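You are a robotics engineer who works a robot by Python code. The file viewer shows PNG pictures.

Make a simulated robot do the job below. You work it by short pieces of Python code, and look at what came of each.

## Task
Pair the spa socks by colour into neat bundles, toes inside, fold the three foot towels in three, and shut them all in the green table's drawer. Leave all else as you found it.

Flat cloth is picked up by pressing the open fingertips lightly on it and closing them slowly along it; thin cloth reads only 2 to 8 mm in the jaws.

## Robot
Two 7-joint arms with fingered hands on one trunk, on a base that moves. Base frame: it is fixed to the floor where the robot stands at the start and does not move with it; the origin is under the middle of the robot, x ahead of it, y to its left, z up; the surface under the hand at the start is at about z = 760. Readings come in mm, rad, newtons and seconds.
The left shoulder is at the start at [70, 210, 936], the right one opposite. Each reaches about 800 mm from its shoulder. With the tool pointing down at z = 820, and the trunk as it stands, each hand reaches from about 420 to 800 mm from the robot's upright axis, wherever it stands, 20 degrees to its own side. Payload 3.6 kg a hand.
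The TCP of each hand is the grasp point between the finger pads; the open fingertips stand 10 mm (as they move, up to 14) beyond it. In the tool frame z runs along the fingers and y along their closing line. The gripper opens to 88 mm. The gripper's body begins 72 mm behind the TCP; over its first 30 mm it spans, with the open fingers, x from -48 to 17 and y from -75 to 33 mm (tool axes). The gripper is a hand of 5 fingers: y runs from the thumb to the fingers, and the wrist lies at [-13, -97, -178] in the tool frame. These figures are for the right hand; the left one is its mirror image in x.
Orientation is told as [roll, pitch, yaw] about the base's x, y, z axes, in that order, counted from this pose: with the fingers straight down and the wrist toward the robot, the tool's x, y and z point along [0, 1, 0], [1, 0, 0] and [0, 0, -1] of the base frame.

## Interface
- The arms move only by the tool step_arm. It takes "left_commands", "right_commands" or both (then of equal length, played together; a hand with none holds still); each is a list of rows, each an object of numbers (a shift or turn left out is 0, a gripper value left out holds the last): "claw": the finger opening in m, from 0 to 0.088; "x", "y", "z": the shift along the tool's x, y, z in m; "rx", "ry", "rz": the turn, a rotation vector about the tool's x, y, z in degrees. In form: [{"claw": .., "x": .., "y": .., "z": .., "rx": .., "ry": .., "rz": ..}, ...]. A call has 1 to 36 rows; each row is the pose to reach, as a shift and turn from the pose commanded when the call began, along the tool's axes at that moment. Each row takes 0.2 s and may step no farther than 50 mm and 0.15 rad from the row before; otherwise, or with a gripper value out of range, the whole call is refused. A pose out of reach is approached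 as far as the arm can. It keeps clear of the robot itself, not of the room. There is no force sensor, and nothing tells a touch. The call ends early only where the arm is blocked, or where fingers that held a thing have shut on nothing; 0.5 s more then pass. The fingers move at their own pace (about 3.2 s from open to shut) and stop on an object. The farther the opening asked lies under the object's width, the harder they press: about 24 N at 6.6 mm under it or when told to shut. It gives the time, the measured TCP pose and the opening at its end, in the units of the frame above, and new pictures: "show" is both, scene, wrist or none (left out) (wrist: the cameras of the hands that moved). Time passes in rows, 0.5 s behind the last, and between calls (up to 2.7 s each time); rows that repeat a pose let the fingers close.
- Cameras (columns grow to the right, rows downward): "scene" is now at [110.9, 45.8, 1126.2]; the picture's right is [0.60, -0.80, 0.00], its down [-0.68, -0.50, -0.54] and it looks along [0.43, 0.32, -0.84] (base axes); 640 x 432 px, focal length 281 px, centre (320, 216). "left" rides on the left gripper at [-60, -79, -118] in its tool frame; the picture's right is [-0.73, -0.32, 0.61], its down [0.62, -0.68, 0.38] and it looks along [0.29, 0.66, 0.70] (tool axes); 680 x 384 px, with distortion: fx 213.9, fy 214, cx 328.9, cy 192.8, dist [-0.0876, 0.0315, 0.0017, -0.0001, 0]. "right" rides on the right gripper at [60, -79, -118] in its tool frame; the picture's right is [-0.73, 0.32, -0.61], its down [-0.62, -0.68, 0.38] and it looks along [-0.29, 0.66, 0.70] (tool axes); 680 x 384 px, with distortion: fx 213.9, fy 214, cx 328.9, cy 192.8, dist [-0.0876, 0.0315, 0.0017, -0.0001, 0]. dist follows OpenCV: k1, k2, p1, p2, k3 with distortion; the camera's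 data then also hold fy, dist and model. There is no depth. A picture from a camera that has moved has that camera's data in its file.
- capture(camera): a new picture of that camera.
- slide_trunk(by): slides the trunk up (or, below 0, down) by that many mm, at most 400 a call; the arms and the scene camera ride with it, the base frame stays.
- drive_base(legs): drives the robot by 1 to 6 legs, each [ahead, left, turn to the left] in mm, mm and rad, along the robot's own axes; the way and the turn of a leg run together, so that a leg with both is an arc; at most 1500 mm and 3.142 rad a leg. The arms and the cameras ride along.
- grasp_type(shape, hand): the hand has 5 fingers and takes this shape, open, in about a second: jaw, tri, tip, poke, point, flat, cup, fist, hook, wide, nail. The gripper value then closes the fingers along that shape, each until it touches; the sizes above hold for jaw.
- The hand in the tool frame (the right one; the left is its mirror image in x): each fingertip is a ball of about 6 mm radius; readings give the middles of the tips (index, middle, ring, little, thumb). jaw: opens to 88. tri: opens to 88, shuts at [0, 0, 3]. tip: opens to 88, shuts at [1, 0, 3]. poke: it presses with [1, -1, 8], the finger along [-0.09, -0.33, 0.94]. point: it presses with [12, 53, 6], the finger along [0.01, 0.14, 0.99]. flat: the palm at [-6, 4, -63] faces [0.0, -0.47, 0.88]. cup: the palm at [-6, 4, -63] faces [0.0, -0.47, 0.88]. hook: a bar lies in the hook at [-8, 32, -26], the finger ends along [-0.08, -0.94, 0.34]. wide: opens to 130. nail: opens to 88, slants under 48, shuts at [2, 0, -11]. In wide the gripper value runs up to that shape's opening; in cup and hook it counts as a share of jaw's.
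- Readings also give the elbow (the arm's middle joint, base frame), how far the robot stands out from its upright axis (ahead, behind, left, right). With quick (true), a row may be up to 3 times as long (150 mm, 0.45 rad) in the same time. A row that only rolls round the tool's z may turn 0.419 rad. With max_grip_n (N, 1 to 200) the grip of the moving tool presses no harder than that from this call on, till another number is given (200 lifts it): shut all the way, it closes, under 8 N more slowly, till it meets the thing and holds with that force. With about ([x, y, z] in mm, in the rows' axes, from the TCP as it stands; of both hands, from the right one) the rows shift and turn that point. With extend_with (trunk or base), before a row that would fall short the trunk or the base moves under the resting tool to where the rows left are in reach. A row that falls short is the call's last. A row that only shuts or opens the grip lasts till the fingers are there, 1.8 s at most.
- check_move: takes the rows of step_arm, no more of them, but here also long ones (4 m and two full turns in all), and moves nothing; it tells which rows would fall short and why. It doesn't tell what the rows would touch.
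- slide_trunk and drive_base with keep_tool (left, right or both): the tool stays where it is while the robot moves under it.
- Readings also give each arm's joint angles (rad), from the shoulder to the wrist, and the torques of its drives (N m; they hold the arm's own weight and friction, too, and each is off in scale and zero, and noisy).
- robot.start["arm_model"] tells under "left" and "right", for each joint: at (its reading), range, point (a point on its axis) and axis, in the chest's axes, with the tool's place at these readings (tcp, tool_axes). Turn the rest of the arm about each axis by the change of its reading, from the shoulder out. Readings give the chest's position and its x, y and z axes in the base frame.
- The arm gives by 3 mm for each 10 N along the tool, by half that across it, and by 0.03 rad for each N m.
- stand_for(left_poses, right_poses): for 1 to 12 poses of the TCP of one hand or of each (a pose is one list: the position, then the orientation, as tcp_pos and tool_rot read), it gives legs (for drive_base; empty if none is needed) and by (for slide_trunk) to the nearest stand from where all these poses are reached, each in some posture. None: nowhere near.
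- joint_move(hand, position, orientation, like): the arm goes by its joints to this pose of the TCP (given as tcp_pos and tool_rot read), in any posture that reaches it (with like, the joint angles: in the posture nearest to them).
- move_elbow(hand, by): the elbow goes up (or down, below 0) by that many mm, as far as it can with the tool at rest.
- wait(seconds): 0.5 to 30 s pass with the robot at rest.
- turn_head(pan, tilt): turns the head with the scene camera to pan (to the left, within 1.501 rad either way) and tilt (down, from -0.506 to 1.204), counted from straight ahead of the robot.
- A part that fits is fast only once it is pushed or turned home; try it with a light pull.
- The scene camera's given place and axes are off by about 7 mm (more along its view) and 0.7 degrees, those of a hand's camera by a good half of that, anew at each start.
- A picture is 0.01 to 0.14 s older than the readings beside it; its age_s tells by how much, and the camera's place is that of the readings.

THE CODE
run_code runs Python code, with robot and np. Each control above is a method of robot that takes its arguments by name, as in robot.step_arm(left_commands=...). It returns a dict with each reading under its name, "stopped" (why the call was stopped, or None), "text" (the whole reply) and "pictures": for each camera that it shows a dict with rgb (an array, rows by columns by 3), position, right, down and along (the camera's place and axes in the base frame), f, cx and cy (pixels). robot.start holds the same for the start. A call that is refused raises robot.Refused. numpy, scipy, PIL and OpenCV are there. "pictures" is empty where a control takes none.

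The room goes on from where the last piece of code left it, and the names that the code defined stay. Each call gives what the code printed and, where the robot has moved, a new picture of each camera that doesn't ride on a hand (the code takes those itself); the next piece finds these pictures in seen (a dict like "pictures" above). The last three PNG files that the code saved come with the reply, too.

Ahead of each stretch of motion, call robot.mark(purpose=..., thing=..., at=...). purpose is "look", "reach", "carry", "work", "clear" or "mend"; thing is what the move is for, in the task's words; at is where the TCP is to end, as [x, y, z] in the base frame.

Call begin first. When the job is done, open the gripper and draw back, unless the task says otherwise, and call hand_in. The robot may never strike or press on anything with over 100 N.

Request:
begin()

```text
The code runs in /workdir/runs/start0.
t: 0.0
left_tcp_pos: [299.7, 450.3, 792.2]
left_tool_rot: [-0.002, 0.002, 0.0]
left_grip_width: 87.7
left_shape: jaw
left_fingertips: [[-4.5, 49.0, 2.4], [9.8, 50.0, 3.4], [22.5, 49.6, 0.4], [35.7, 48.1, -15.9], [0.4, -50.5, 0.5]]
left_joint angles: [-1.021, 0.932, 1.419, 2.346, 1.45, -1.368, 0.143]
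left_joint torques: [-0.43, 5.87, 4.55, 0.36, -0.02, 0.52, 0.02]
left_elbow: [-64.0, 474.0, 849.0]
right_tcp_pos: [473.0, 27.4, 971.6]
right_tool_rot: [0.0, 0.002, 0.0]
right_grip_width: 87.7
right_shape: jaw
right_fingertips: [[5.4, 48.9, 2.0], [-9.3, 49.9, 3.2], [-23.1, 49.8, -0.2], [-35.9, 47.0, -16.6], [-0.1, -49.9, 1.7]]
right_joint angles: [2.55, 0.215, -2.0, 1.721, -1.279, 1.187, -1.763]
right_joint torques: [8.61, 3.96, 3.03, -3.43, -0.68, -0.1, 0.01]
right_elbow: [250.0, -250.0, 1183.0]
trunk travel left (down, up): [-472.0, 468.0]
robot x, y, heading: [4.7, -0.0, -0.003]
stands out: [540.0, 270.0, 540.0, 310.0]
chest position: [1.2, 1.4, 935.9]
chest axes: [[1.0, -0.0001, -0.0013], [0.0001, 1.0, -0.0016], [0.0013, 0.0016, 1.0]]
head pan, tilt: [0.639, 1.002]
at 0 s; pictures: scene
```

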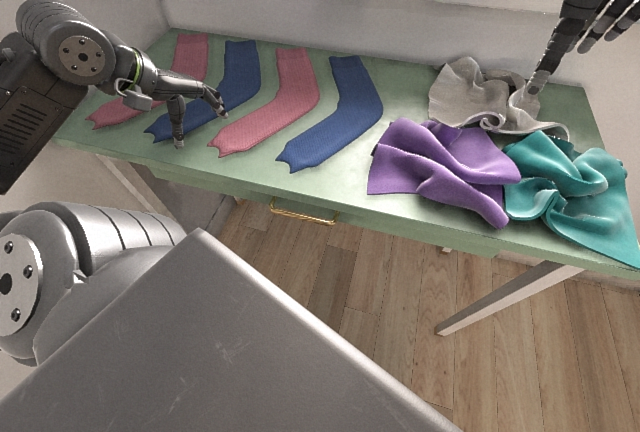

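```python
import numpy as np, cv2, json
from PIL import Image
print(robot.start.keys())
for k,v in robot.start.items():
    if k not in('pictures','text'): print(k, v)
print([m for m in dir(robot) if not m.startswith('_')])
P={}
for c in ['scene','left','right']:
    r=robot.capture(camera=c)
    p=r['pictures'][c]; P[c]=p
    print(c,{k:v for k,v in p.items() if k!='rgb'})
    im=Image.fromarray(p['rgb']); im=im.resize((im.width*2,im.height*2),Image.LANCZOS); im.save(c+'.png')
```

```text
dict_keys(['stopped', 'text', 't', 'left_tcp_pos', 'left_tool_rot', 'left_grip_width', 'left_shape', 'left_fingertips', 'left_joint angles', 'left_joint torques', 'left_elbow', 'right_tcp_pos', 'right_tool_rot', 'right_grip_width', 'right_shape', 'right_fingertips', 'right_joint angles', 'right_joint torques', 'right_elbow', 'trunk travel left (down, up)', 'robot x, y, heading', 'stands out', 'chest position', 'chest axes', 'head pan, tilt', 'pictures', 'arm_model'])
stopped None
t 0.0
left_tcp_pos [299.7, 450.3, 792.2]
left_tool_rot [-0.002, 0.002, 0.0]
left_grip_width 87.7
left_shape jaw
left_fingertips [[-4.5, 49.0, 2.4], [9.8, 50.0, 3.4], [22.5, 49.6, 0.4], [35.7, 48.1, -15.9], [0.4, -50.5, 0.5]]
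left_joint angles [-1.021, 0.932, 1.419, 2.346, 1.45, -1.368, 0.143]
left_joint torques [-0.43, 5.87, 4.55, 0.36, -0.02, 0.52, 0.02]
left_elbow [-64.0, 474.0, 849.0]
right_tcp_pos [473.0, 27.4, 971.6]
right_tool_rot [0.0, 0.002, 0.0]
right_grip_width 87.7
right_shape jaw
right_fingertips [[5.4, 48.9, 2.0], [-9.3, 49.9, 3.2], [-23.1, 49.8, -0.2], [-35.9, 47.0, -16.6], [-0.1, -49.9, 1.7]]
right_joint angles [2.55, 0.215, -2.0, 1.721, -1.279, 1.187, -1.763]
right_joint torques [8.61, 3.96, 3.03, -3.43, -0.68, -0.1, 0.01]
right_elbow [250.0, -250.0, 1183.0]
trunk travel left (down, up) [-472.0, 468.0]
robot x, y, heading [4.7, -0.0, -0.003]
stands out [540.0, 270.0, 540.0, 310.0]
chest position [1.2, 1.4, 935.9]
chest axes [[1.0, -0.0001, -0.0013], [0.0001, 1.0, -0.0016], [0.0013, 0.0016, 1.0]]
head pan, tilt [0.639, 1.002]
arm_model {'left': {'at': [-1.02084, 0.93235, 1.41965, 2.34485, 1.45072, -1.36799, 0.14312], 'range': [[-1.15192, 2.96706], [-0.40143, 2.56563], [-2.56563, 2.56563], [0.03491, 2.51327], [-2.86234, 2.86234], [-1.41372, 1.41372], [-3.00197, 3.00197]], 'point': [[68.8, 140.9, 0.5], [68.8, 208.8, 0.6], [22.1, 282.8, -28.0], [-65.0, 472.5, -86.4], [23.2, 488.1, -47.5], [200.4, 460.2, 36.3], [233.6, 460.3, -7.6]], 'axis': [[0.0, -1.0, -0.0016], [0.5237, 0.0013, -0.8519], [0.5077, -0.8035, 0.3108], [0.4147, -0.0884, -0.9057], [-0.8949, 0.1408, -0.4235], [-0.1141, -0.9896, -0.0879], [-0.6028, -0.0014, 0.7979]], 'slides': [False, False, False, False, False, False, False], 'tcp': [297.5, 447.9, -141.4], 'tool_axes': [[0.0002, 1.0, 0.0019], [1.0, -0.0002, 0.0012], [0.0012, 0.0019, -1.0]]}, 'right': {'at': [2.54993, 0.2145, -1.99945, 1.7202, -1.27845, 1.18752, -1.76348], 'range': [[-1.15192, 2.96706], [-0.40143, 2.56563], [-2.56563, 2.56563], [0.03491, 2.51327], [-2.86234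, 2.86234], [-1.41372, 1.41372], [-3.00197, 3.00197]], 'point': [[68.8, -143.8, 0.0], [68.8, -211.7, -0.1], [118.8, -231.5, 74.6], [248.8, -251.6, 246.8], [300.6, -169.0, 252.2], [373.3, 11.4, 214.8], [406.5, 11.5, 170.9]], 'axis': [[0.0, -1.0, -0.0016], [0.8308, 0.0009, -0.5566], [0.5439, -0.2142, 0.8114], [-0.7064, 0.4052, 0.5804], [0.3671, 0.9108, -0.189], [-0.7831, 0.1929, -0.5912], [0.6029, 0.002, -0.7978]], 'slides': [False, False, False, False, False, False, False], 'tcp': [470.4, 24.4, 37.1], 'tool_axes': [[-0.0001, 1.0, 0.0025], [1.0, 0.0001, 0.0013], [0.0013, 0.0025, -1.0]]}}
['Refused', 'start']
scene {'position': array([ 110.9,   45.8, 1126.2]), 'right': array([ 5.967e-01, -8.025e-01,  5.000e-04]), 'down': array([-0.6769, -0.5037, -0.5367]), 'along': array([ 0.4309,  0.3199, -0.8438]), 'f': 280.9, 'cx': 320.0, 'cy': 216.0, 'age_s': 0.11}
left {'position': array([219.9, 389. , 909.6]), 'right': array([-0.324 , -0.7255, -0.6072]), 'down': array([-0.6812,  0.6243, -0.3824]), 'along': array([ 0.6565,  0.2898, -0.6965]), 'f': 213.9, 'cx': 328.9, 'cy': 192.8, 'fy': 214.0, 'dist': array([-0.0876,  0.0315,  0.0017, -0.0001,  0.    ]), 'model': 'radial', 'age_s': 0.101}
right {'position': array([ 394.3,   87.6, 1089.5]), 'right': array([ 0.3232, -0.7268,  0.6061]), 'down': array([-0.6821, -0.6229, -0.3833]), 'along': array([ 0.6561, -0.2896, -0.697 ]), 'f': 213.9, 'cx': 328.9, 'cy': 192.8, 'fy': 214.0, 'dist': array([-0.0876,  0.0315,  0.0017, -0.0001,  0.    ]), 'model': 'radial', 'age_s': 0.101}
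at 0 s; pictures: scene.png, left.png, right.png
```

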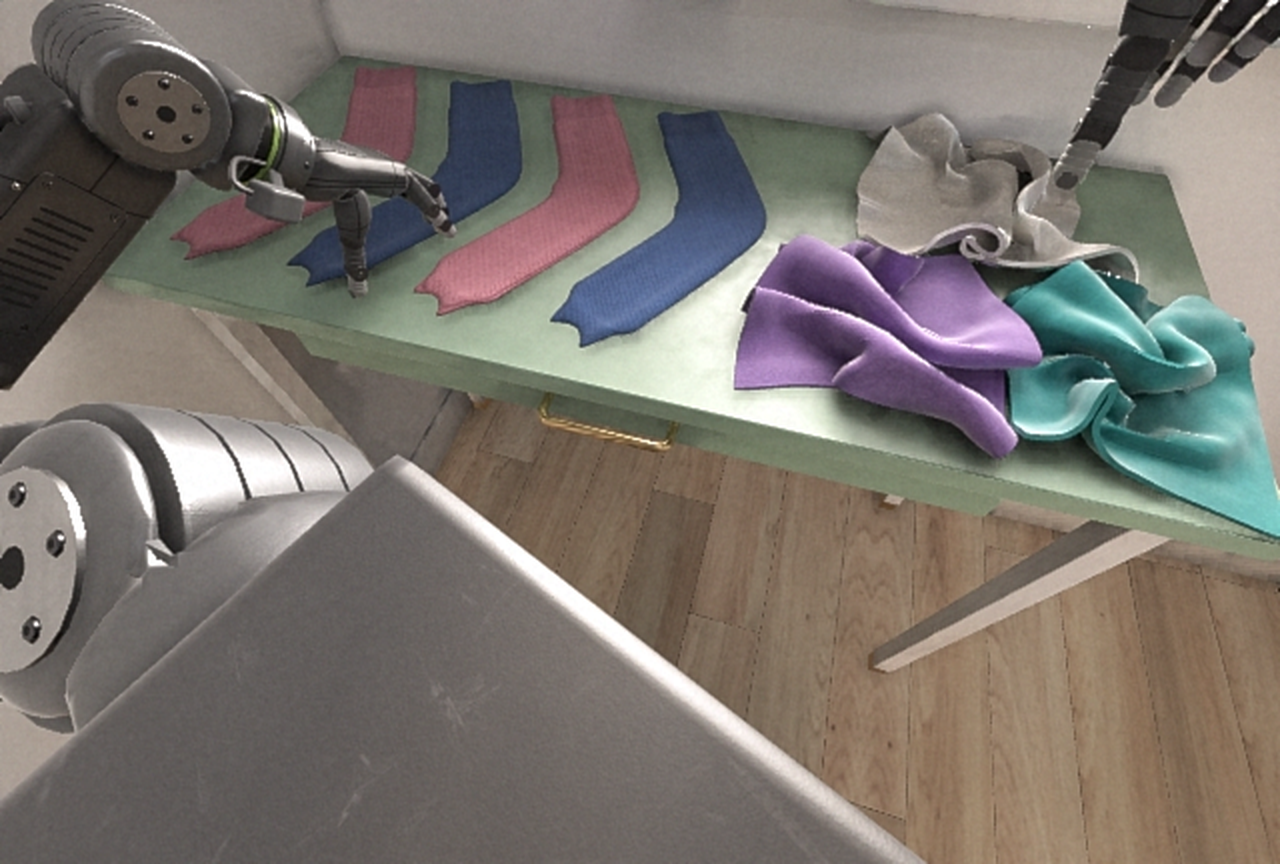

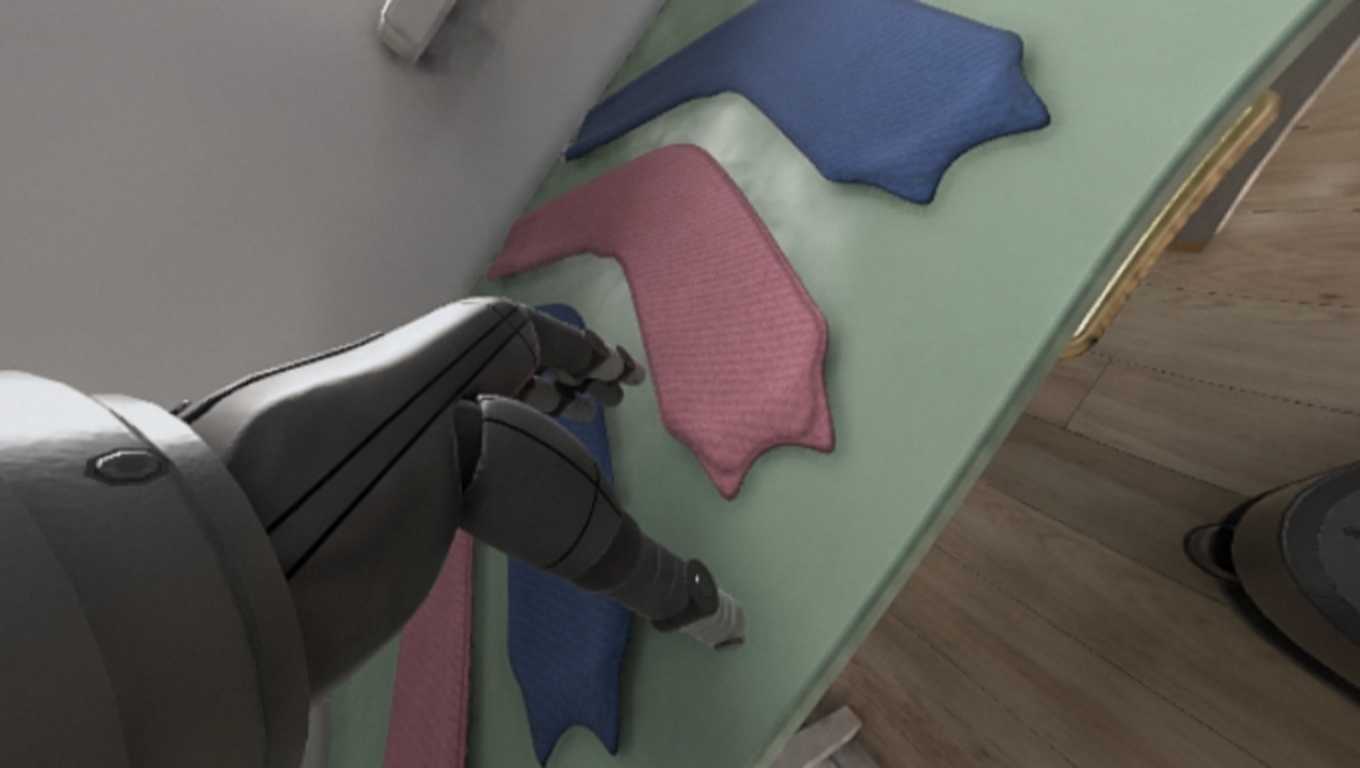

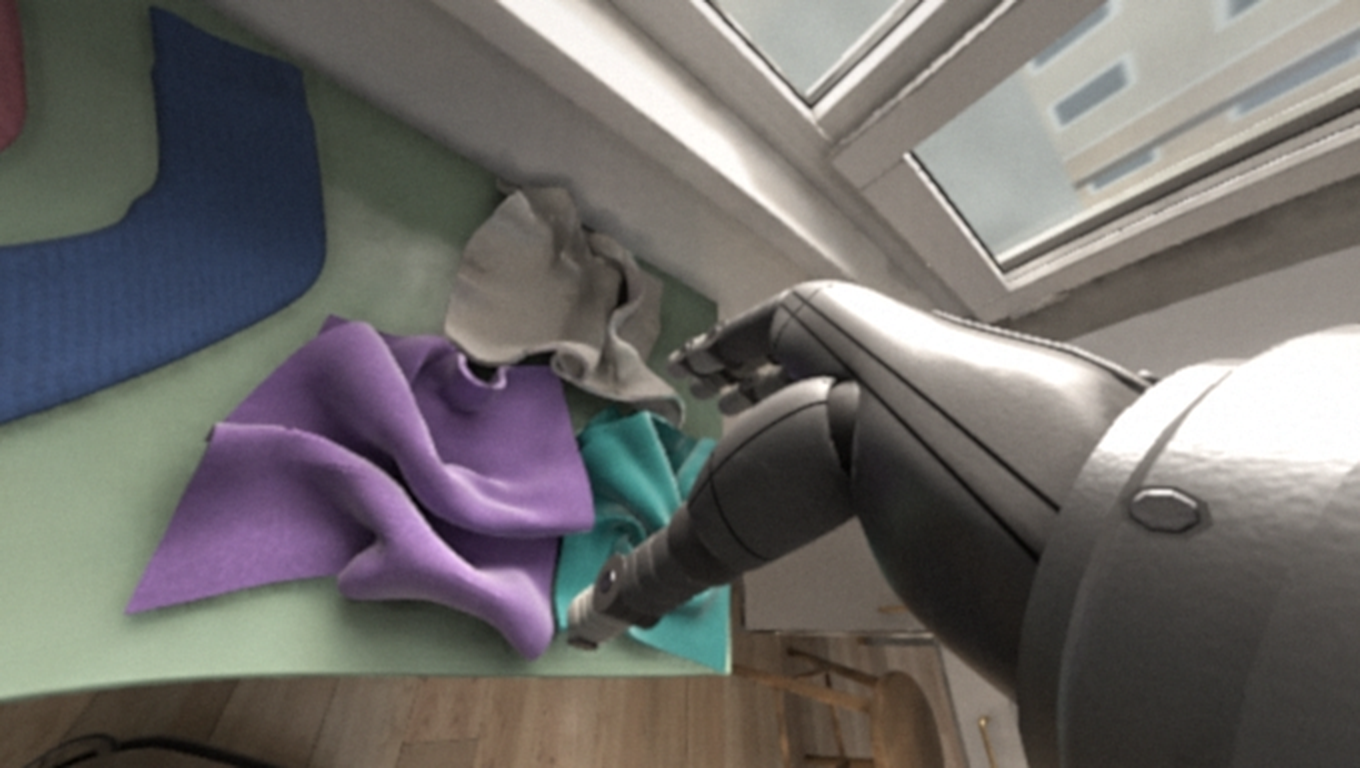

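```python
def proj(p,X):
    X=np.atleast_2d(np.asarray(X,float))-p['position']
    x=X@p['right'];y=X@p['down'];z=X@p['along']
    x=x/z;y=y/z
    if 'dist' in p and p.get('dist') is not None:
        k1,k2,p1,p2,k3=p['dist']; r2=x*x+y*y
        rad=1+k1*r2+k2*r2**2+k3*r2**3
        x,y=x*rad+2*p1*x*y+p2*(r2+2*x*x), y*rad+p1*(r2+2*y*y)+2*p2*x*y
    u=p['cx']+p['f']*x; v=p['cy']+p.get('fy',p['f'])*y
    u=np.where(z>1,u,-1e4)
    return np.stack([u,v],-1)
def ray(p,u,v):
    x=(u-p['cx'])/p['f'];y=(v-p['cy'])/p.get('fy',p['f'])
    if 'dist' in p and p.get('dist') is not None:
        K=np.array([[p['f'],0,p['cx']],[0,p.get('fy',p['f']),p['cy']],[0,0,1.]])
        q=cv2.undistortPointsIter(np.array([[[u,v]]],float),K,np.array(p['dist'],float),None,None,(cv2.TERM_CRITERIA_COUNT|cv2.TERM_CRITERIA_EPS,60,1e-9))[0,0]
        x,y=q
    d=x*p['right']+y*p['down']+p['along']
    return d/np.linalg.norm(d)
def hit(p,u,v,z=760):
    d=ray(p,u,v); return p['position']+d*(z-p['position'][2])/d[2]
def tri(obs):
    A=np.zeros((3,3));b=np.zeros(3)
    for p,u,v in obs:
        d=ray(p,u,v);M=np.eye(3)-np.outer(d,d);A+=M;b+=M@p['position']
    X=np.linalg.solve(A,b)
    res=[np.linalg.norm(np.cross(X-p['position'],ray(p,u,v))) for p,u,v in obs]
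    return X,np.round(res,1)
def ortho(p,xr,yr,z=760,s=1.0,grid=50):
    xs=np.arange(xr[1],xr[0],-1/s);ys=np.arange(yr[1],yr[0],-1/s)
    Y,X=np.meshgrid(ys,xs)
    uv=proj(p,np.stack([X.ravel(),Y.ravel(),np.full(X.size,z)],-1)).astype(np.float32)
    im=cv2.remap(p['rgb'],uv[:,0].reshape(X.shape),uv[:,1].reshape(X.shape),cv2.INTER_CUBIC)
    im=np.ascontiguousarray(im)
    if grid:
        ov=im.copy()
        for x in range(int(np.ceil(xr[0]/grid))*grid,int(xr[1])+1,grid):
            r=int((xr[1]-x)*s);cv2.line(ov,(0,r),(im.shape[1],r),(255,255,0),1)
        for y in range(int(np.ceil(yr[0]/grid))*grid,int(yr[1])+1,grid):
            c=int((yr[1]-y)*s);cv2.line(ov,(c,0),(c,im.shape[0]),(255,255,0),1)
        im=cv2.addWeighted(ov,0.3,im,0.7,0)
        for x in range(int(np.ceil(xr[0]/grid))*grid,int(xr[1])+1,grid):
            r=int((xr[1]-x)*s);cv2.putText(im,str(x),(0,r+4),0,0.4,(255,255,0),1)
        for y in range(int(np.ceil(yr[0]/grid))*grid,int(yr[1])+1,grid):
            c=int((yr[1]-y)*s);cv2.putText(im,str(y),(c-12,10),0,0.4,(255,255,0),1)
    return im
def save(im,n): Image.fromarray(im).save(n)
for c in P: save(ortho(P[c],(50,850),(-450,900),s=1.0),'o_'+c+'.png')
for uv in [(340,57),(108,284),(1168,175),(1279,553)]:
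    print(hit(P['scene'],uv[0]/2,uv[1]/2))
```

```text
[536.09892273 863.38363782 760.        ]
[133.91393959 677.52029951 760.        ]
[908.06617861 -79.1004881  760.        ]
[ 479.00213675 -222.06830374  760.        ]
at 0 s; pictures: o_scene.png, o_left.png, o_right.png
```

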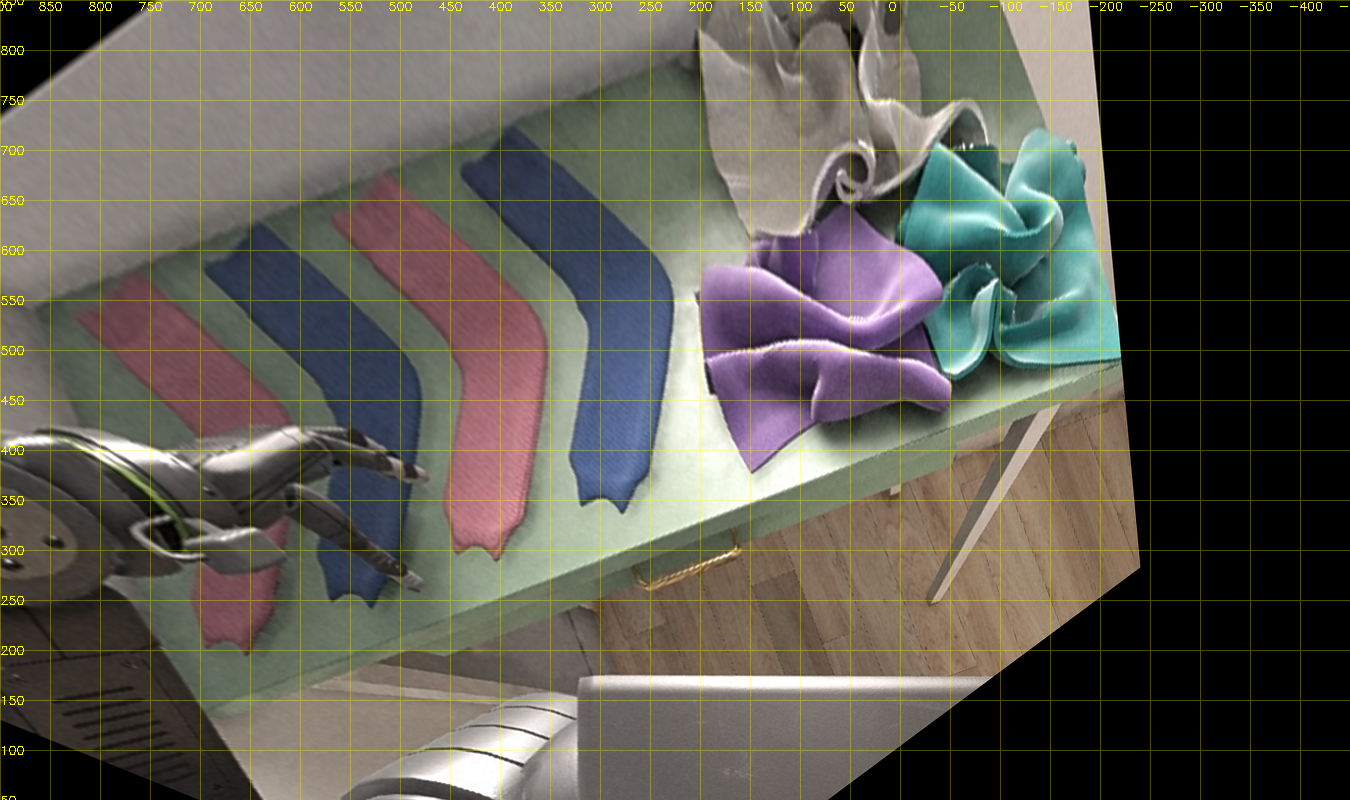

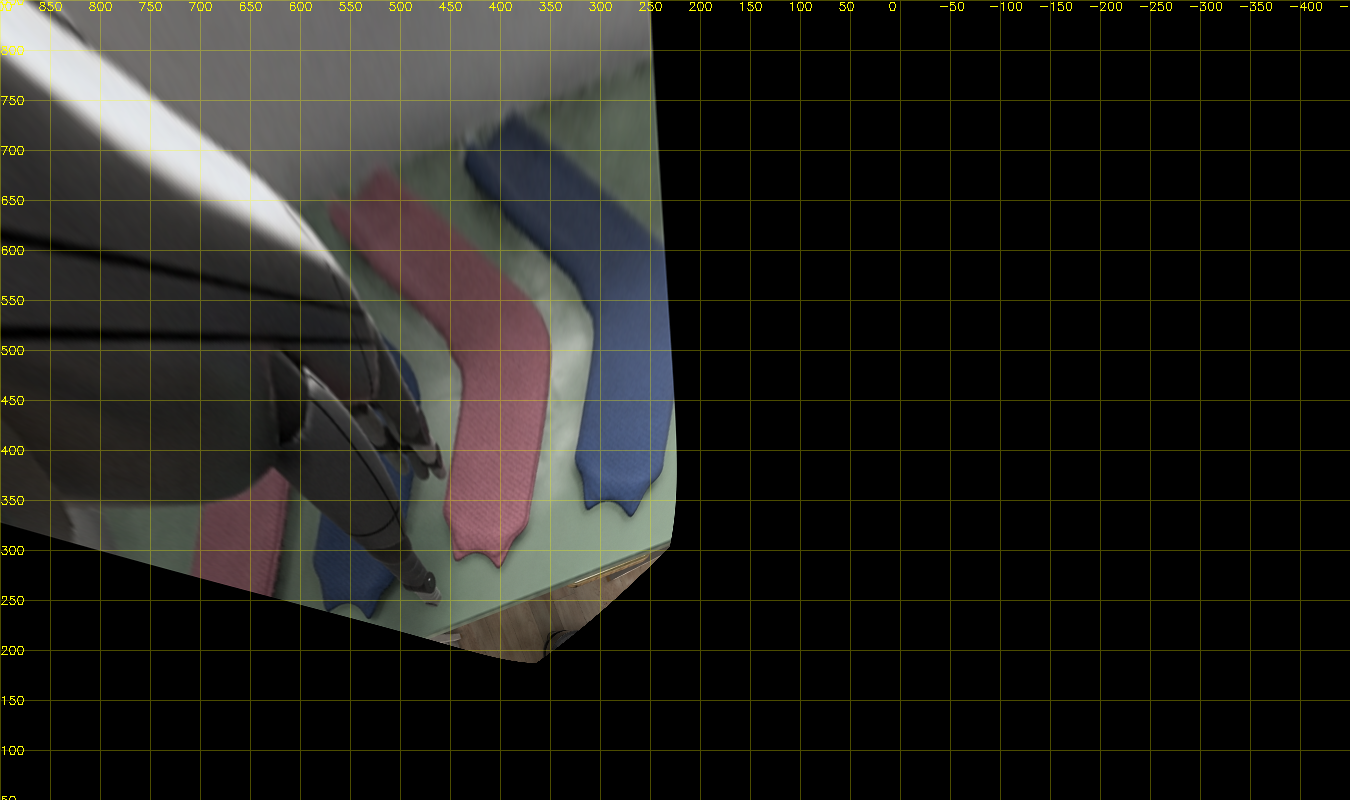

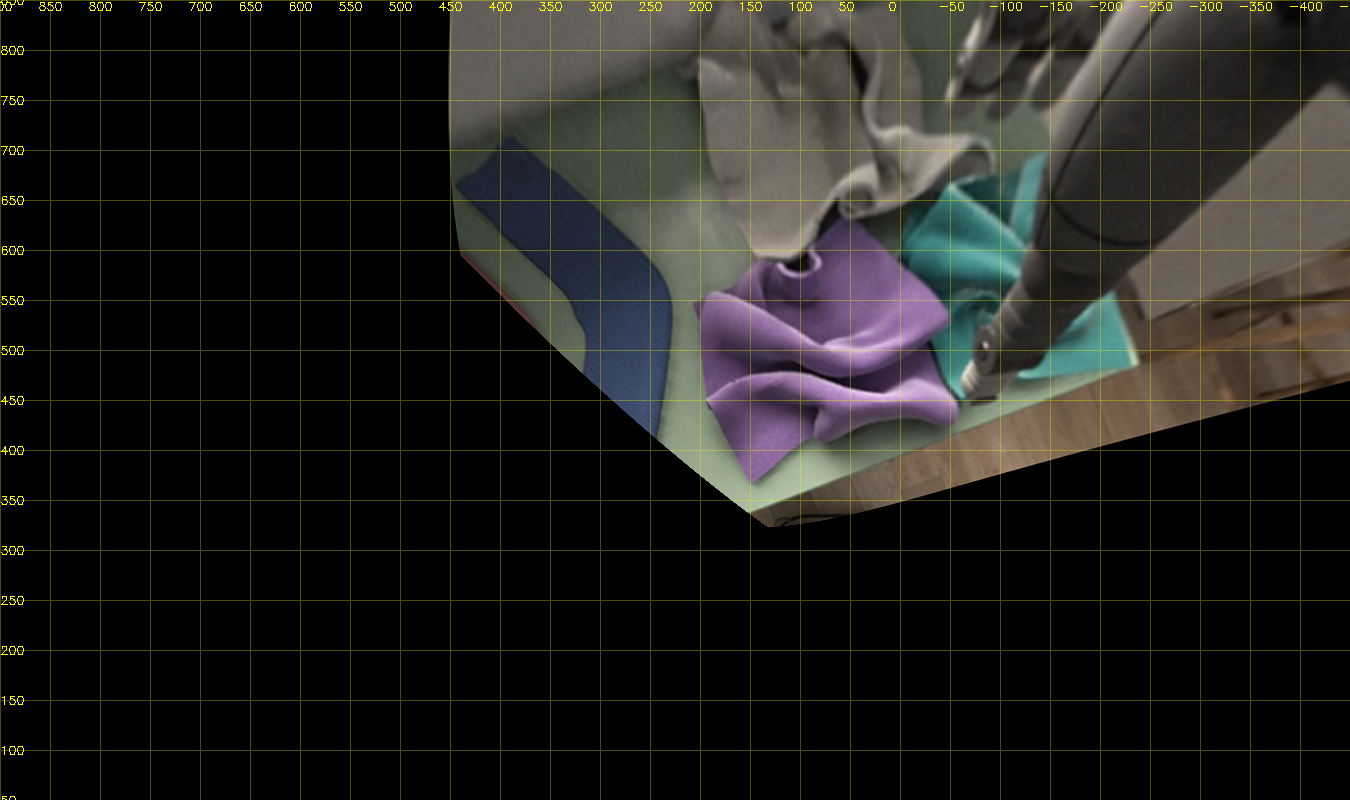

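```python
def crop(p,box,s=4,n='c.png',grid=20):
    im=Image.fromarray(p['rgb']).crop(box).resize(((box[2]-box[0])*s,(box[3]-box[1])*s),Image.BICUBIC)
    a=np.array(im)
    if grid:
        for u in range(int(np.ceil(box[0]/grid))*grid,box[2],grid):
            c=int((u-box[0]+.5)*s); cv2.line(a,(c,0),(c,8),(255,255,0),1); cv2.putText(a,str(u),(c-10,20),0,0.4,(255,255,0),1)
        for v in range(int(np.ceil(box[1]/grid))*grid,box[3],grid):
            r=int((v-box[1]+.5)*s); cv2.line(a,(0,r),(8,r),(255,255,0),1); cv2.putText(a,str(v),(10,r+4),0,0.4,(255,255,0),1)
    save(a,n)
def avg(c,n=6):
    ps=[robot.capture(camera=c)['pictures'][c] for i in range(n)]
    p=dict(ps[0]); p['rgb']=np.mean([q['rgb'].astype(float) for q in ps],0).round().astype(np.uint8); return p
P0={c:avg(c) for c in ['scene','left','right']}
crop(P0['scene'],(40,120,360,300),4,'a.png')
crop(P0['scene'],(320,150,640,350),4,'b.png')
crop(P0['left'],(340,0,680,384),3,'c.png')
```

```text
at 0 s; pictures: a.png, b.png, c.png
```

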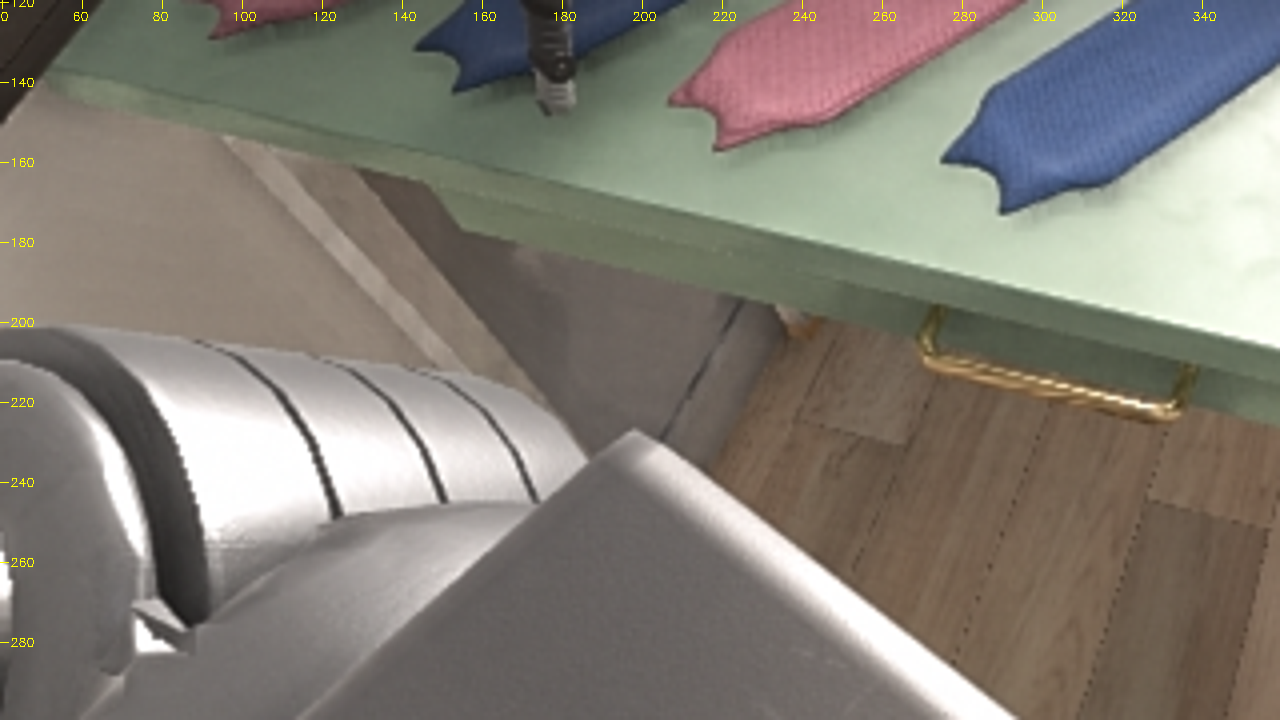

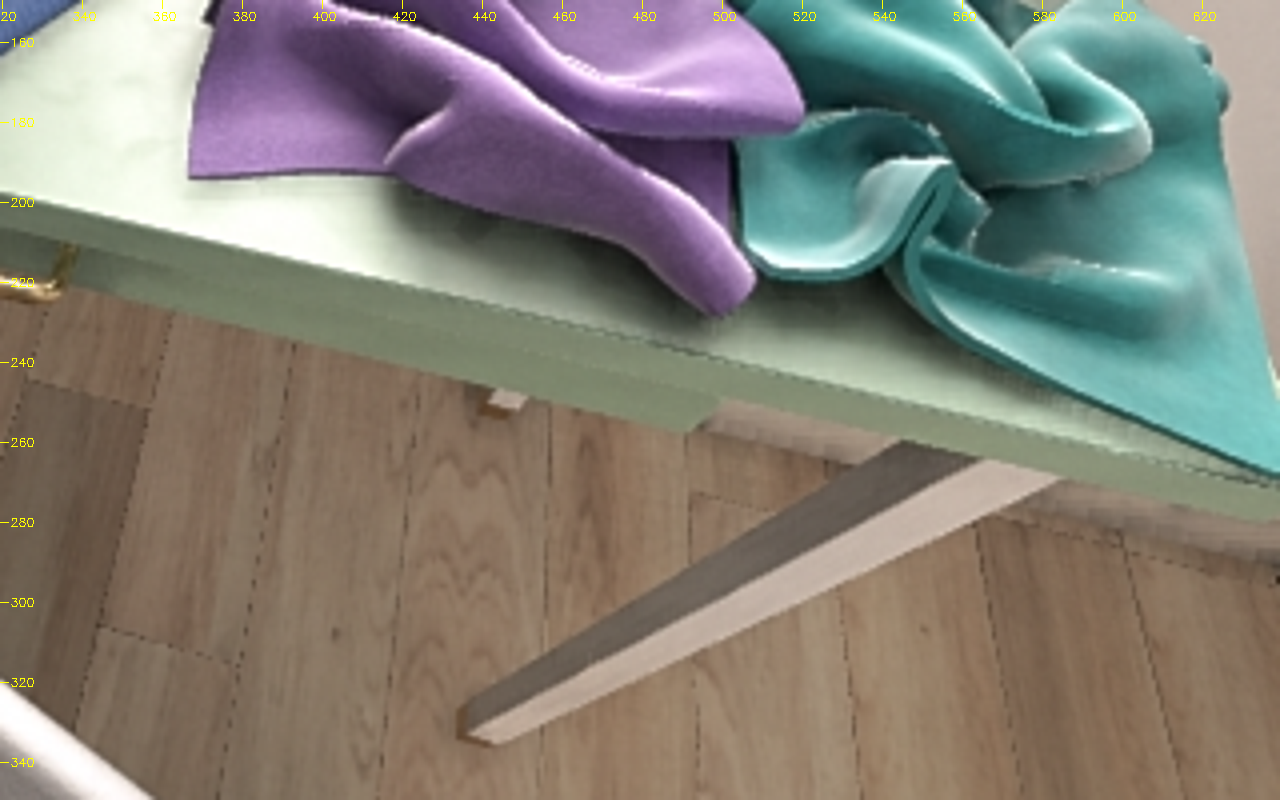

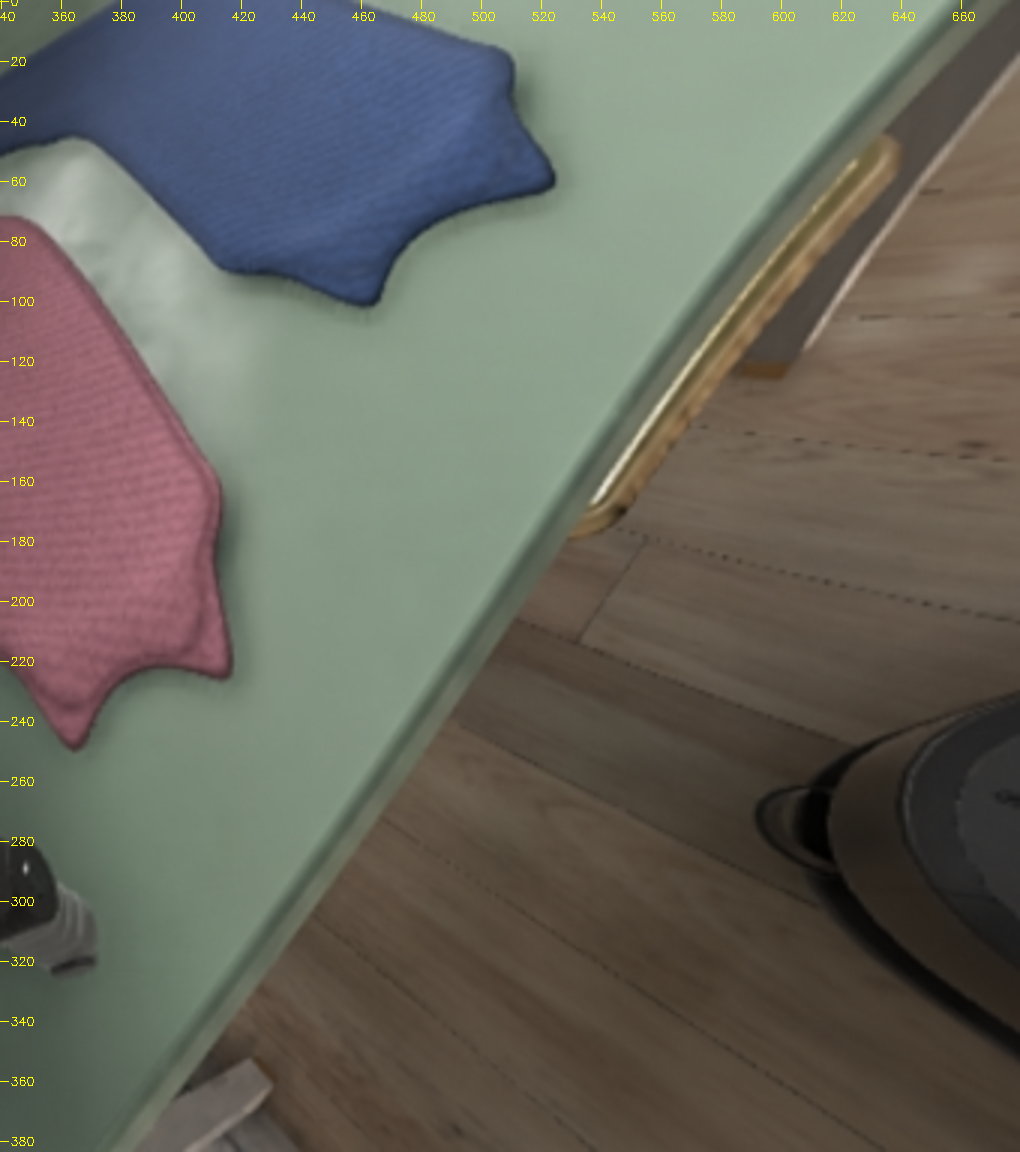

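```python
S,L,R=P0['scene'],P0['left'],P0['right']
TH=np.radians(21.2)
U=np.array([np.cos(TH),np.sin(TH),0]);V=np.array([-np.sin(TH),np.cos(TH),0]);Z=np.array([0,0,1.])
def T(X): X=np.asarray(X,float); return np.round(np.array([X@U,X@V,X[2]]),1)
def B(q): return q[0]*U+q[1]*V+q[2]*Z
for nm,a,b in [('handleL',(271,208),(545,170)),('handleR',(333,222),(636,50)),('blue tipL',(275,159.5),(463,101)),('blue tipR',(290,172.5),(524,60)),('pink tipL',(206.5,145),(364,249)),('pink tipR',(218.5,157),(416,224))]:
    X,res=tri([(S,*a),(L,*b)]);print(nm,T(X),res)
for nm,uv in [('edge',(60,137)),('edge',(200,171)),('edge',(340,202)),('edge',(500,239)),('edge',(630,268))]:
    print(nm,T(hit(S,*uv)))
for uv in [(650,0),(560,115),(440,283),(380,372)]: print('L edge',T(hit(L,*uv)))
for uv in [(0,349),(150,339),(364,336),(358,151)]: print('R edge',T(hit(R,*uv)))
for nm,uv in [('floor leg FR',(438,334)),('leg BR',(443,253)),('leg BL',(238,203)),('baseboard L',(218,236)),('baseboard L',(235,205)),('baseboard B',(500,259)),('baseboard B',(640,291))]:
    print(nm,T(hit(S,*uv,z=0)))
def hitu(p,u,v,uu):
    d=ray(p,u,v); return p['position']+d*(uu-p['position']@U)/(d@U)
for uu in (370,385,400):
  print(uu,[T(hitu(S,*uv,uu)) for uv in [(155,177),(492,257),(146,165),(499,249),(340,210)]])
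```

```text
handleL [375.2 170.  691.7] [3.7 3.7]
handleR [378.6  51.7 686.5] [4.4 4.4]
blue tipL [431.4 170.6 764.3] [1.9 1.9]
blue tipR [408.2 135.  766.9] [1.8 1.8]
pink tipL [436.4 309.2 757.5] [3.3 3.3]
pink tipR [410.9 270.6 762.4] [3.2 3.2]
edge [384.  582.5 760. ]
edge [377.9 287.7 760. ]
edge [378.5  40.7 760. ]
edge [ 376.4 -201.1  760. ]
edge [ 376.6 -371.5  760. ]
L edge [375.2 100.1 760. ]
L edge [372.8 171.  760. ]
L edge [375.3 294.8 760. ]
L edge [372.9 361.4 760. ]
R edge [369.6  19.7 760. ]
R edge [366.7 -70.4 760. ]
R edge [ 367.7 -395.9  760. ]
R edge [ 816.1 -397.5  760. ]
floor leg FR [ 422.9 -373.5    0. ]
leg BR [ 768.9 -378.4    0. ]
leg BL [776.3 599.6   0. ]
baseboard L [583.2 610.8   0. ]
baseboard L [761.4 608.7   0. ]
baseboard B [ 805.5 -617.5    0. ]
baseboard B [  808.8 -1157.      0. ]
370 [array([370. , 392.9, 720.2]), array([ 370. , -211.4,  715.8]), array([370. , 392.7, 753. ]), array([ 370., -208.,  743.]), array([370. ,  38.1, 750.4])]
385 [array([385. , 416.3, 695.9]), array([ 385. , -224.2,  691.2]), array([385. , 416.1, 730.6]), array([ 385. , -220.7,  720. ]), array([385. ,  40.2, 727.8])]
400 [array([400. , 439.7, 671.5]), array([ 400. , -237. ,  666.6]), array([400. , 439.5, 708.2]), array([ 400. , -233.3,  697. ]), array([400. ,  42.3, 705.3])]
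at 0 s; pictures: none, as the robot has not moved
```

```python
def orthoT(p,ur=(350,850),vr=(-430,640),z=762,s=1.25,grid=50):
    us=np.arange(ur[1],ur[0],-1/s);vs=np.arange(vr[1],vr[0],-1/s)
    Vv,Uu=np.meshgrid(vs,us)
    X=Uu.ravel()[:,None]*U+Vv.ravel()[:,None]*V+z*Z
    uv=proj(p,X).astype(np.float32)
    im=np.ascontiguousarray(cv2.remap(p['rgb'],uv[:,0].reshape(Uu.shape),uv[:,1].reshape(Uu.shape),cv2.INTER_CUBIC))
    if grid:
        ov=im.copy()
        gu=range(int(np.ceil(ur[0]/grid))*grid,int(ur[1])+1,grid);gv=range(int(np.ceil(vr[0]/grid))*grid,int(vr[1])+1,grid)
        for x in gu: r=int((ur[1]-x)*s);cv2.line(ov,(0,r),(im.shape[1],r),(255,255,0),1)
        for y in gv: c=int((vr[1]-y)*s);cv2.line(ov,(c,0),(c,im.shape[0]),(255,255,0),1)
        im=cv2.addWeighted(ov,0.25,im,0.75,0)
        for x in gu: r=int((ur[1]-x)*s);cv2.putText(im,str(x),(0,r+4),0,0.4,(255,255,0),1)
        for y in gv: c=int((vr[1]-y)*s);cv2.putText(im,str(y),(c-12,10),0,0.4,(255,255,0),1)
    return im
save(orthoT(S),'a.png')
save(orthoT(S,(380,840),(60,640),s=2,z=765),'b.png')
save(orthoT(L,(380,840),(60,640),s=2,z=765),'c.png')
r=robot.check_move(left_commands=[dict(x=0.0,y=0.1,z=-0.05)])
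print(r)
r=robot.stand_for(left_poses=[list(B([450,520,770]))+[0,0,0.4]],right_poses=[list(B([760,540,770]))+[0,0,0.8]])
print(r)
```

```text
{'stopped': None, 'text': 'every row is in reach\nleft fingertips at the last pose, as now bent (base frame): [[448.0, 444.0, 841.0], [449.0, 458.0, 840.0], [449.0, 472.0, 843.0], [447.0, 485.0, 859.0], [349.0, 450.0, 842.0]]', 'every row is in reach': '', 'left fingertips at the last pose, as now bent (base frame)': [[448.0, 444.0, 841.0], [449.0, 458.0, 840.0], [449.0, 472.0, 843.0], [447.0, 485.0, 859.0], [349.0, 450.0, 842.0]], 'pictures': {}}
{'stopped': None, 'text': 'legs: [[75.0, 300.0, 0.0], [0.0, 0.0, 1.047]]\nby: 0.0', 'legs': [[75.0, 300.0, 0.0], [0.0, 0.0, 1.047]], 'by': 0.0, 'pictures': {}}
at 0 s; pictures: scene, a.png, b.png, c.png
```

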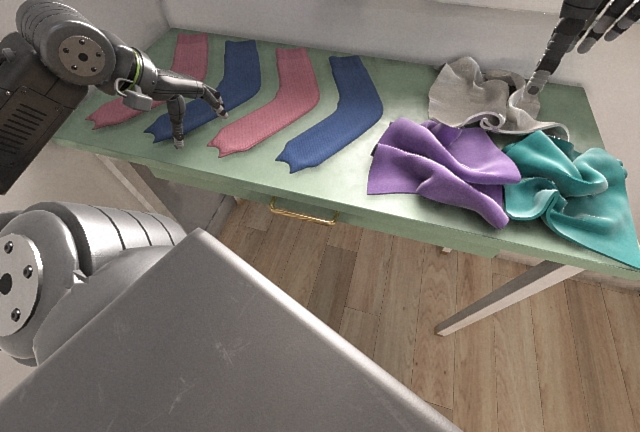

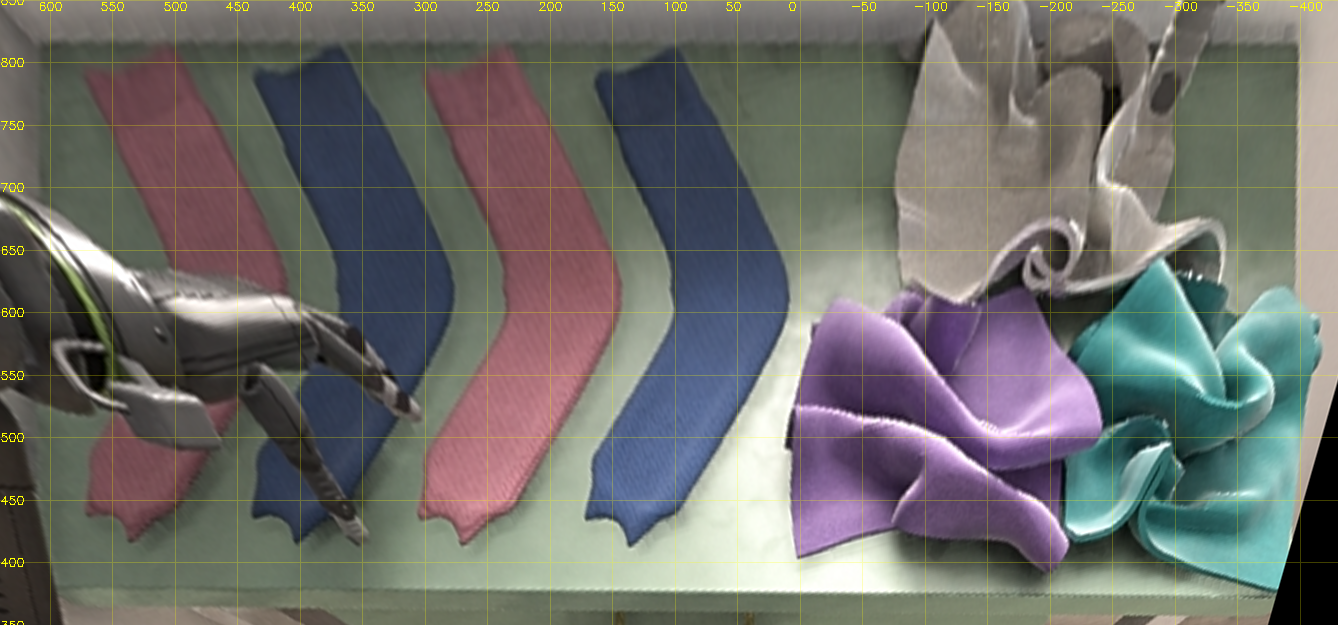

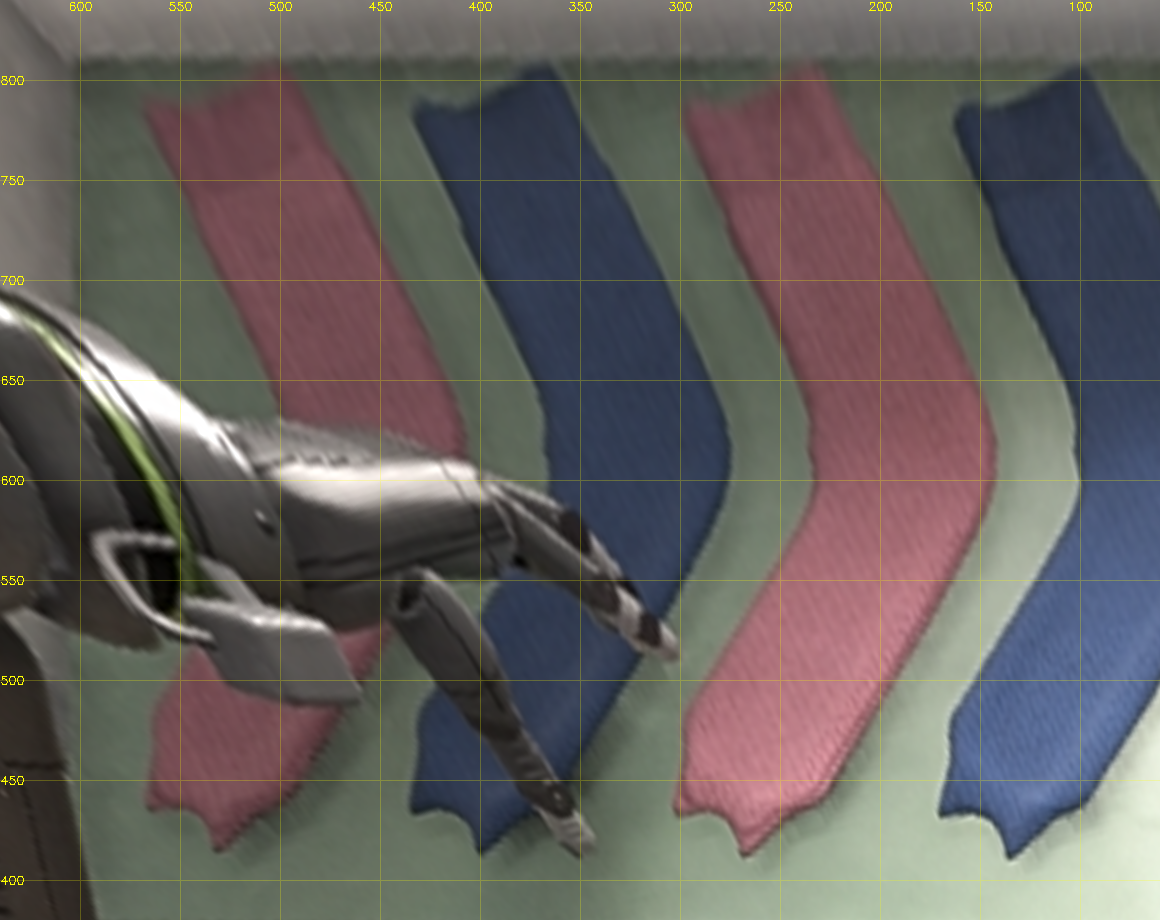

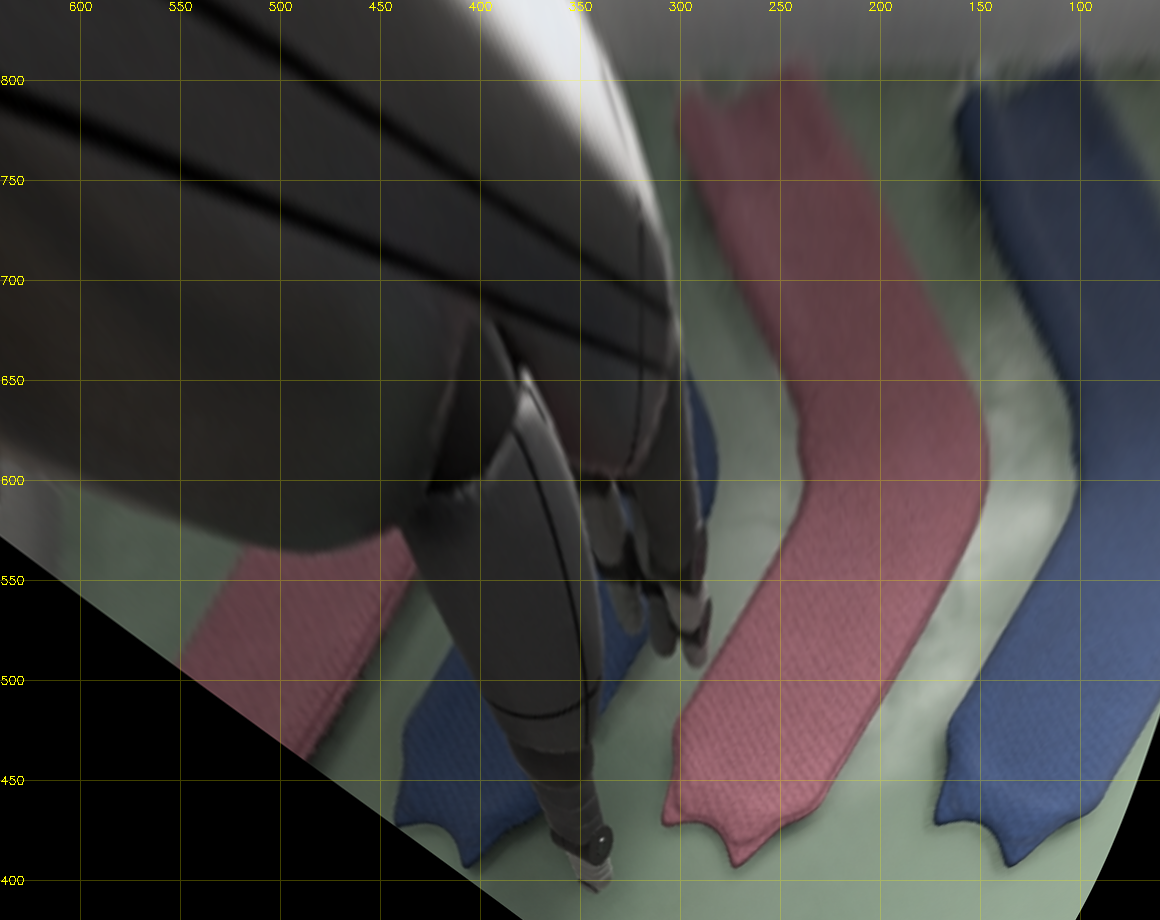

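```python
from scipy.spatial.transform import Rotation as Rot, Slerp
from scipy.optimize import least_squares
AM=robot.start['arm_model']
R0=np.array([[0,1,0],[1,0,0],[0,0,-1.]]).T
def rpy2R(rpy): return Rot.from_euler('xyz',rpy).as_matrix()@R0
def R2rpy(Rm): return Rot.from_matrix(Rm@R0.T).as_euler('xyz')
def rod(a,t):
    K=np.array([[0,-a[2],a[1]],[a[2],0,-a[0]],[-a[1],a[0],0]]);return np.eye(3)+np.sin(t)*K+(1-np.cos(t))*K@K
AMn={h:dict(at=np.array(AM[h]['at']),P=np.array(AM[h]['point']),A=np.array([np.array(a)/np.linalg.norm(a) for a in AM[h]['axis']]),tcp=np.array(AM[h]['tcp']),R=np.array(AM[h]['tool_axes']).T,rg=np.array(AM[h]['range'])) for h in AM}
def fk(h,q,jac=False):
    m=AMn[h];Rm=np.eye(3);t=np.zeros(3);pts=[];axs=[]
    for i in range(7):
        p=Rm@m['P'][i]+t;a=Rm@m['A'][i];pts.append(p);axs.append(a)
        Ri=rod(a,q[i]-m['at'][i]);Rm=Ri@Rm;t=Ri@(t-p)+p
    X=Rm@m['tcp']+t;Rt=Rm@m['R']
    if jac:
        J=np.array([np.r_[np.cross(a,X-p),a] for a,p in zip(axs,pts)]).T
        return X,Rt,np.array(pts),J
    return X,Rt,np.array(pts)
def ik(h,X,Rt,q0,it=60,mid=0.0):
    m=AMn[h];q=np.array(q0,float);lo=m['rg'][:,0]+.03;hi=m['rg'][:,1]-.03
    W=np.diag([1,1,1,200,200,200.])
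    for k in range(it):
        x,r,p,J=fk(h,q,True)
        e=np.r_[X-x,Rot.from_matrix(Rt@r.T).as_rotvec()];e=W@e;J=W@J
        if np.linalg.norm(e)<0.3 and (mid==0 or k>20):break
        free=np.ones(7)
        for _ in range(3):
            Jf=J*free
            Jp=Jf.T@np.linalg.inv(Jf@Jf.T+25*np.eye(6))
            dq=Jp@e
            if mid: dq+=free*((np.eye(7)-Jp@Jf)@(-mid*(q-(lo+hi)/2)/((hi-lo)/2)**2))
            bad=((q<=lo+1e-6)&(dq<0))|((q>=hi-1e-6)&(dq>0))
            if not bad.any():break
            free[bad]=0
        dq*=min(1,0.3/(np.abs(dq).max()+1e-9));q=np.clip(q+dq,lo,hi)
    x,r,p=fk(h,q)
    return q,np.linalg.norm(X-x)+200*np.linalg.norm(Rot.from_matrix(Rt@r.T).as_rotvec()),p
def Rz(a): return rod(Z,a)
def toolR(yaw,pitch=0,roll=0):
    # table-frame yaw (deg); pitch>0 swings the fingers forward (along tool y); roll about tool y
    return Rz(TH+np.radians(yaw))@rod(np.array([0,1.,0]),-np.radians(pitch))@rod(np.array([1.,0,0]),np.radians(roll))@R0
rng=np.random.default_rng(0)
def sols(h,stand,q,Rt,n=14):
    c=B([stand[0],stand[1],936+stand[3]]);Rc=Rz(TH+np.radians(stand[2]))
    X=Rc.T@(B(q)-c);Rr=Rc.T@Rt;out=[]
    for i in range(n):
        rg=AMn[h]['rg'];q0=rg[:,0]+(rg[:,1]-rg[:,0])*rng.uniform(.15,.85,7)
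        s,e,p=ik(h,X,Rr,q0)
        if e<2: out.append((s,T(Rc@p[3]+c),T(Rc@p[5]+c)))
    return out
for h in ('left','right'):
    X,Rt,p=fk(h,robot.start[h+'_joint angles']);print(X+robot.start['chest position'],robot.start[h+'_tcp_pos'],p[3]+robot.start['chest position'])
crop(S,(300,0,640,120),4,'a.png');crop(R,(100,0,500,200),3,'b.png');crop(L,(100,0,400,200),4,'c.png')
```

```text
[298.57880955 449.04574194 794.24670183] [299.7, 450.3, 792.2] [-63.8847576  473.84242756 849.45591615]
[471.68291869  25.5797126  972.8448903 ] [473.0, 27.4, 971.6] [ 249.98301178 -250.35917418 1182.68660799]
at 0 s; pictures: a.png, b.png, c.png
```

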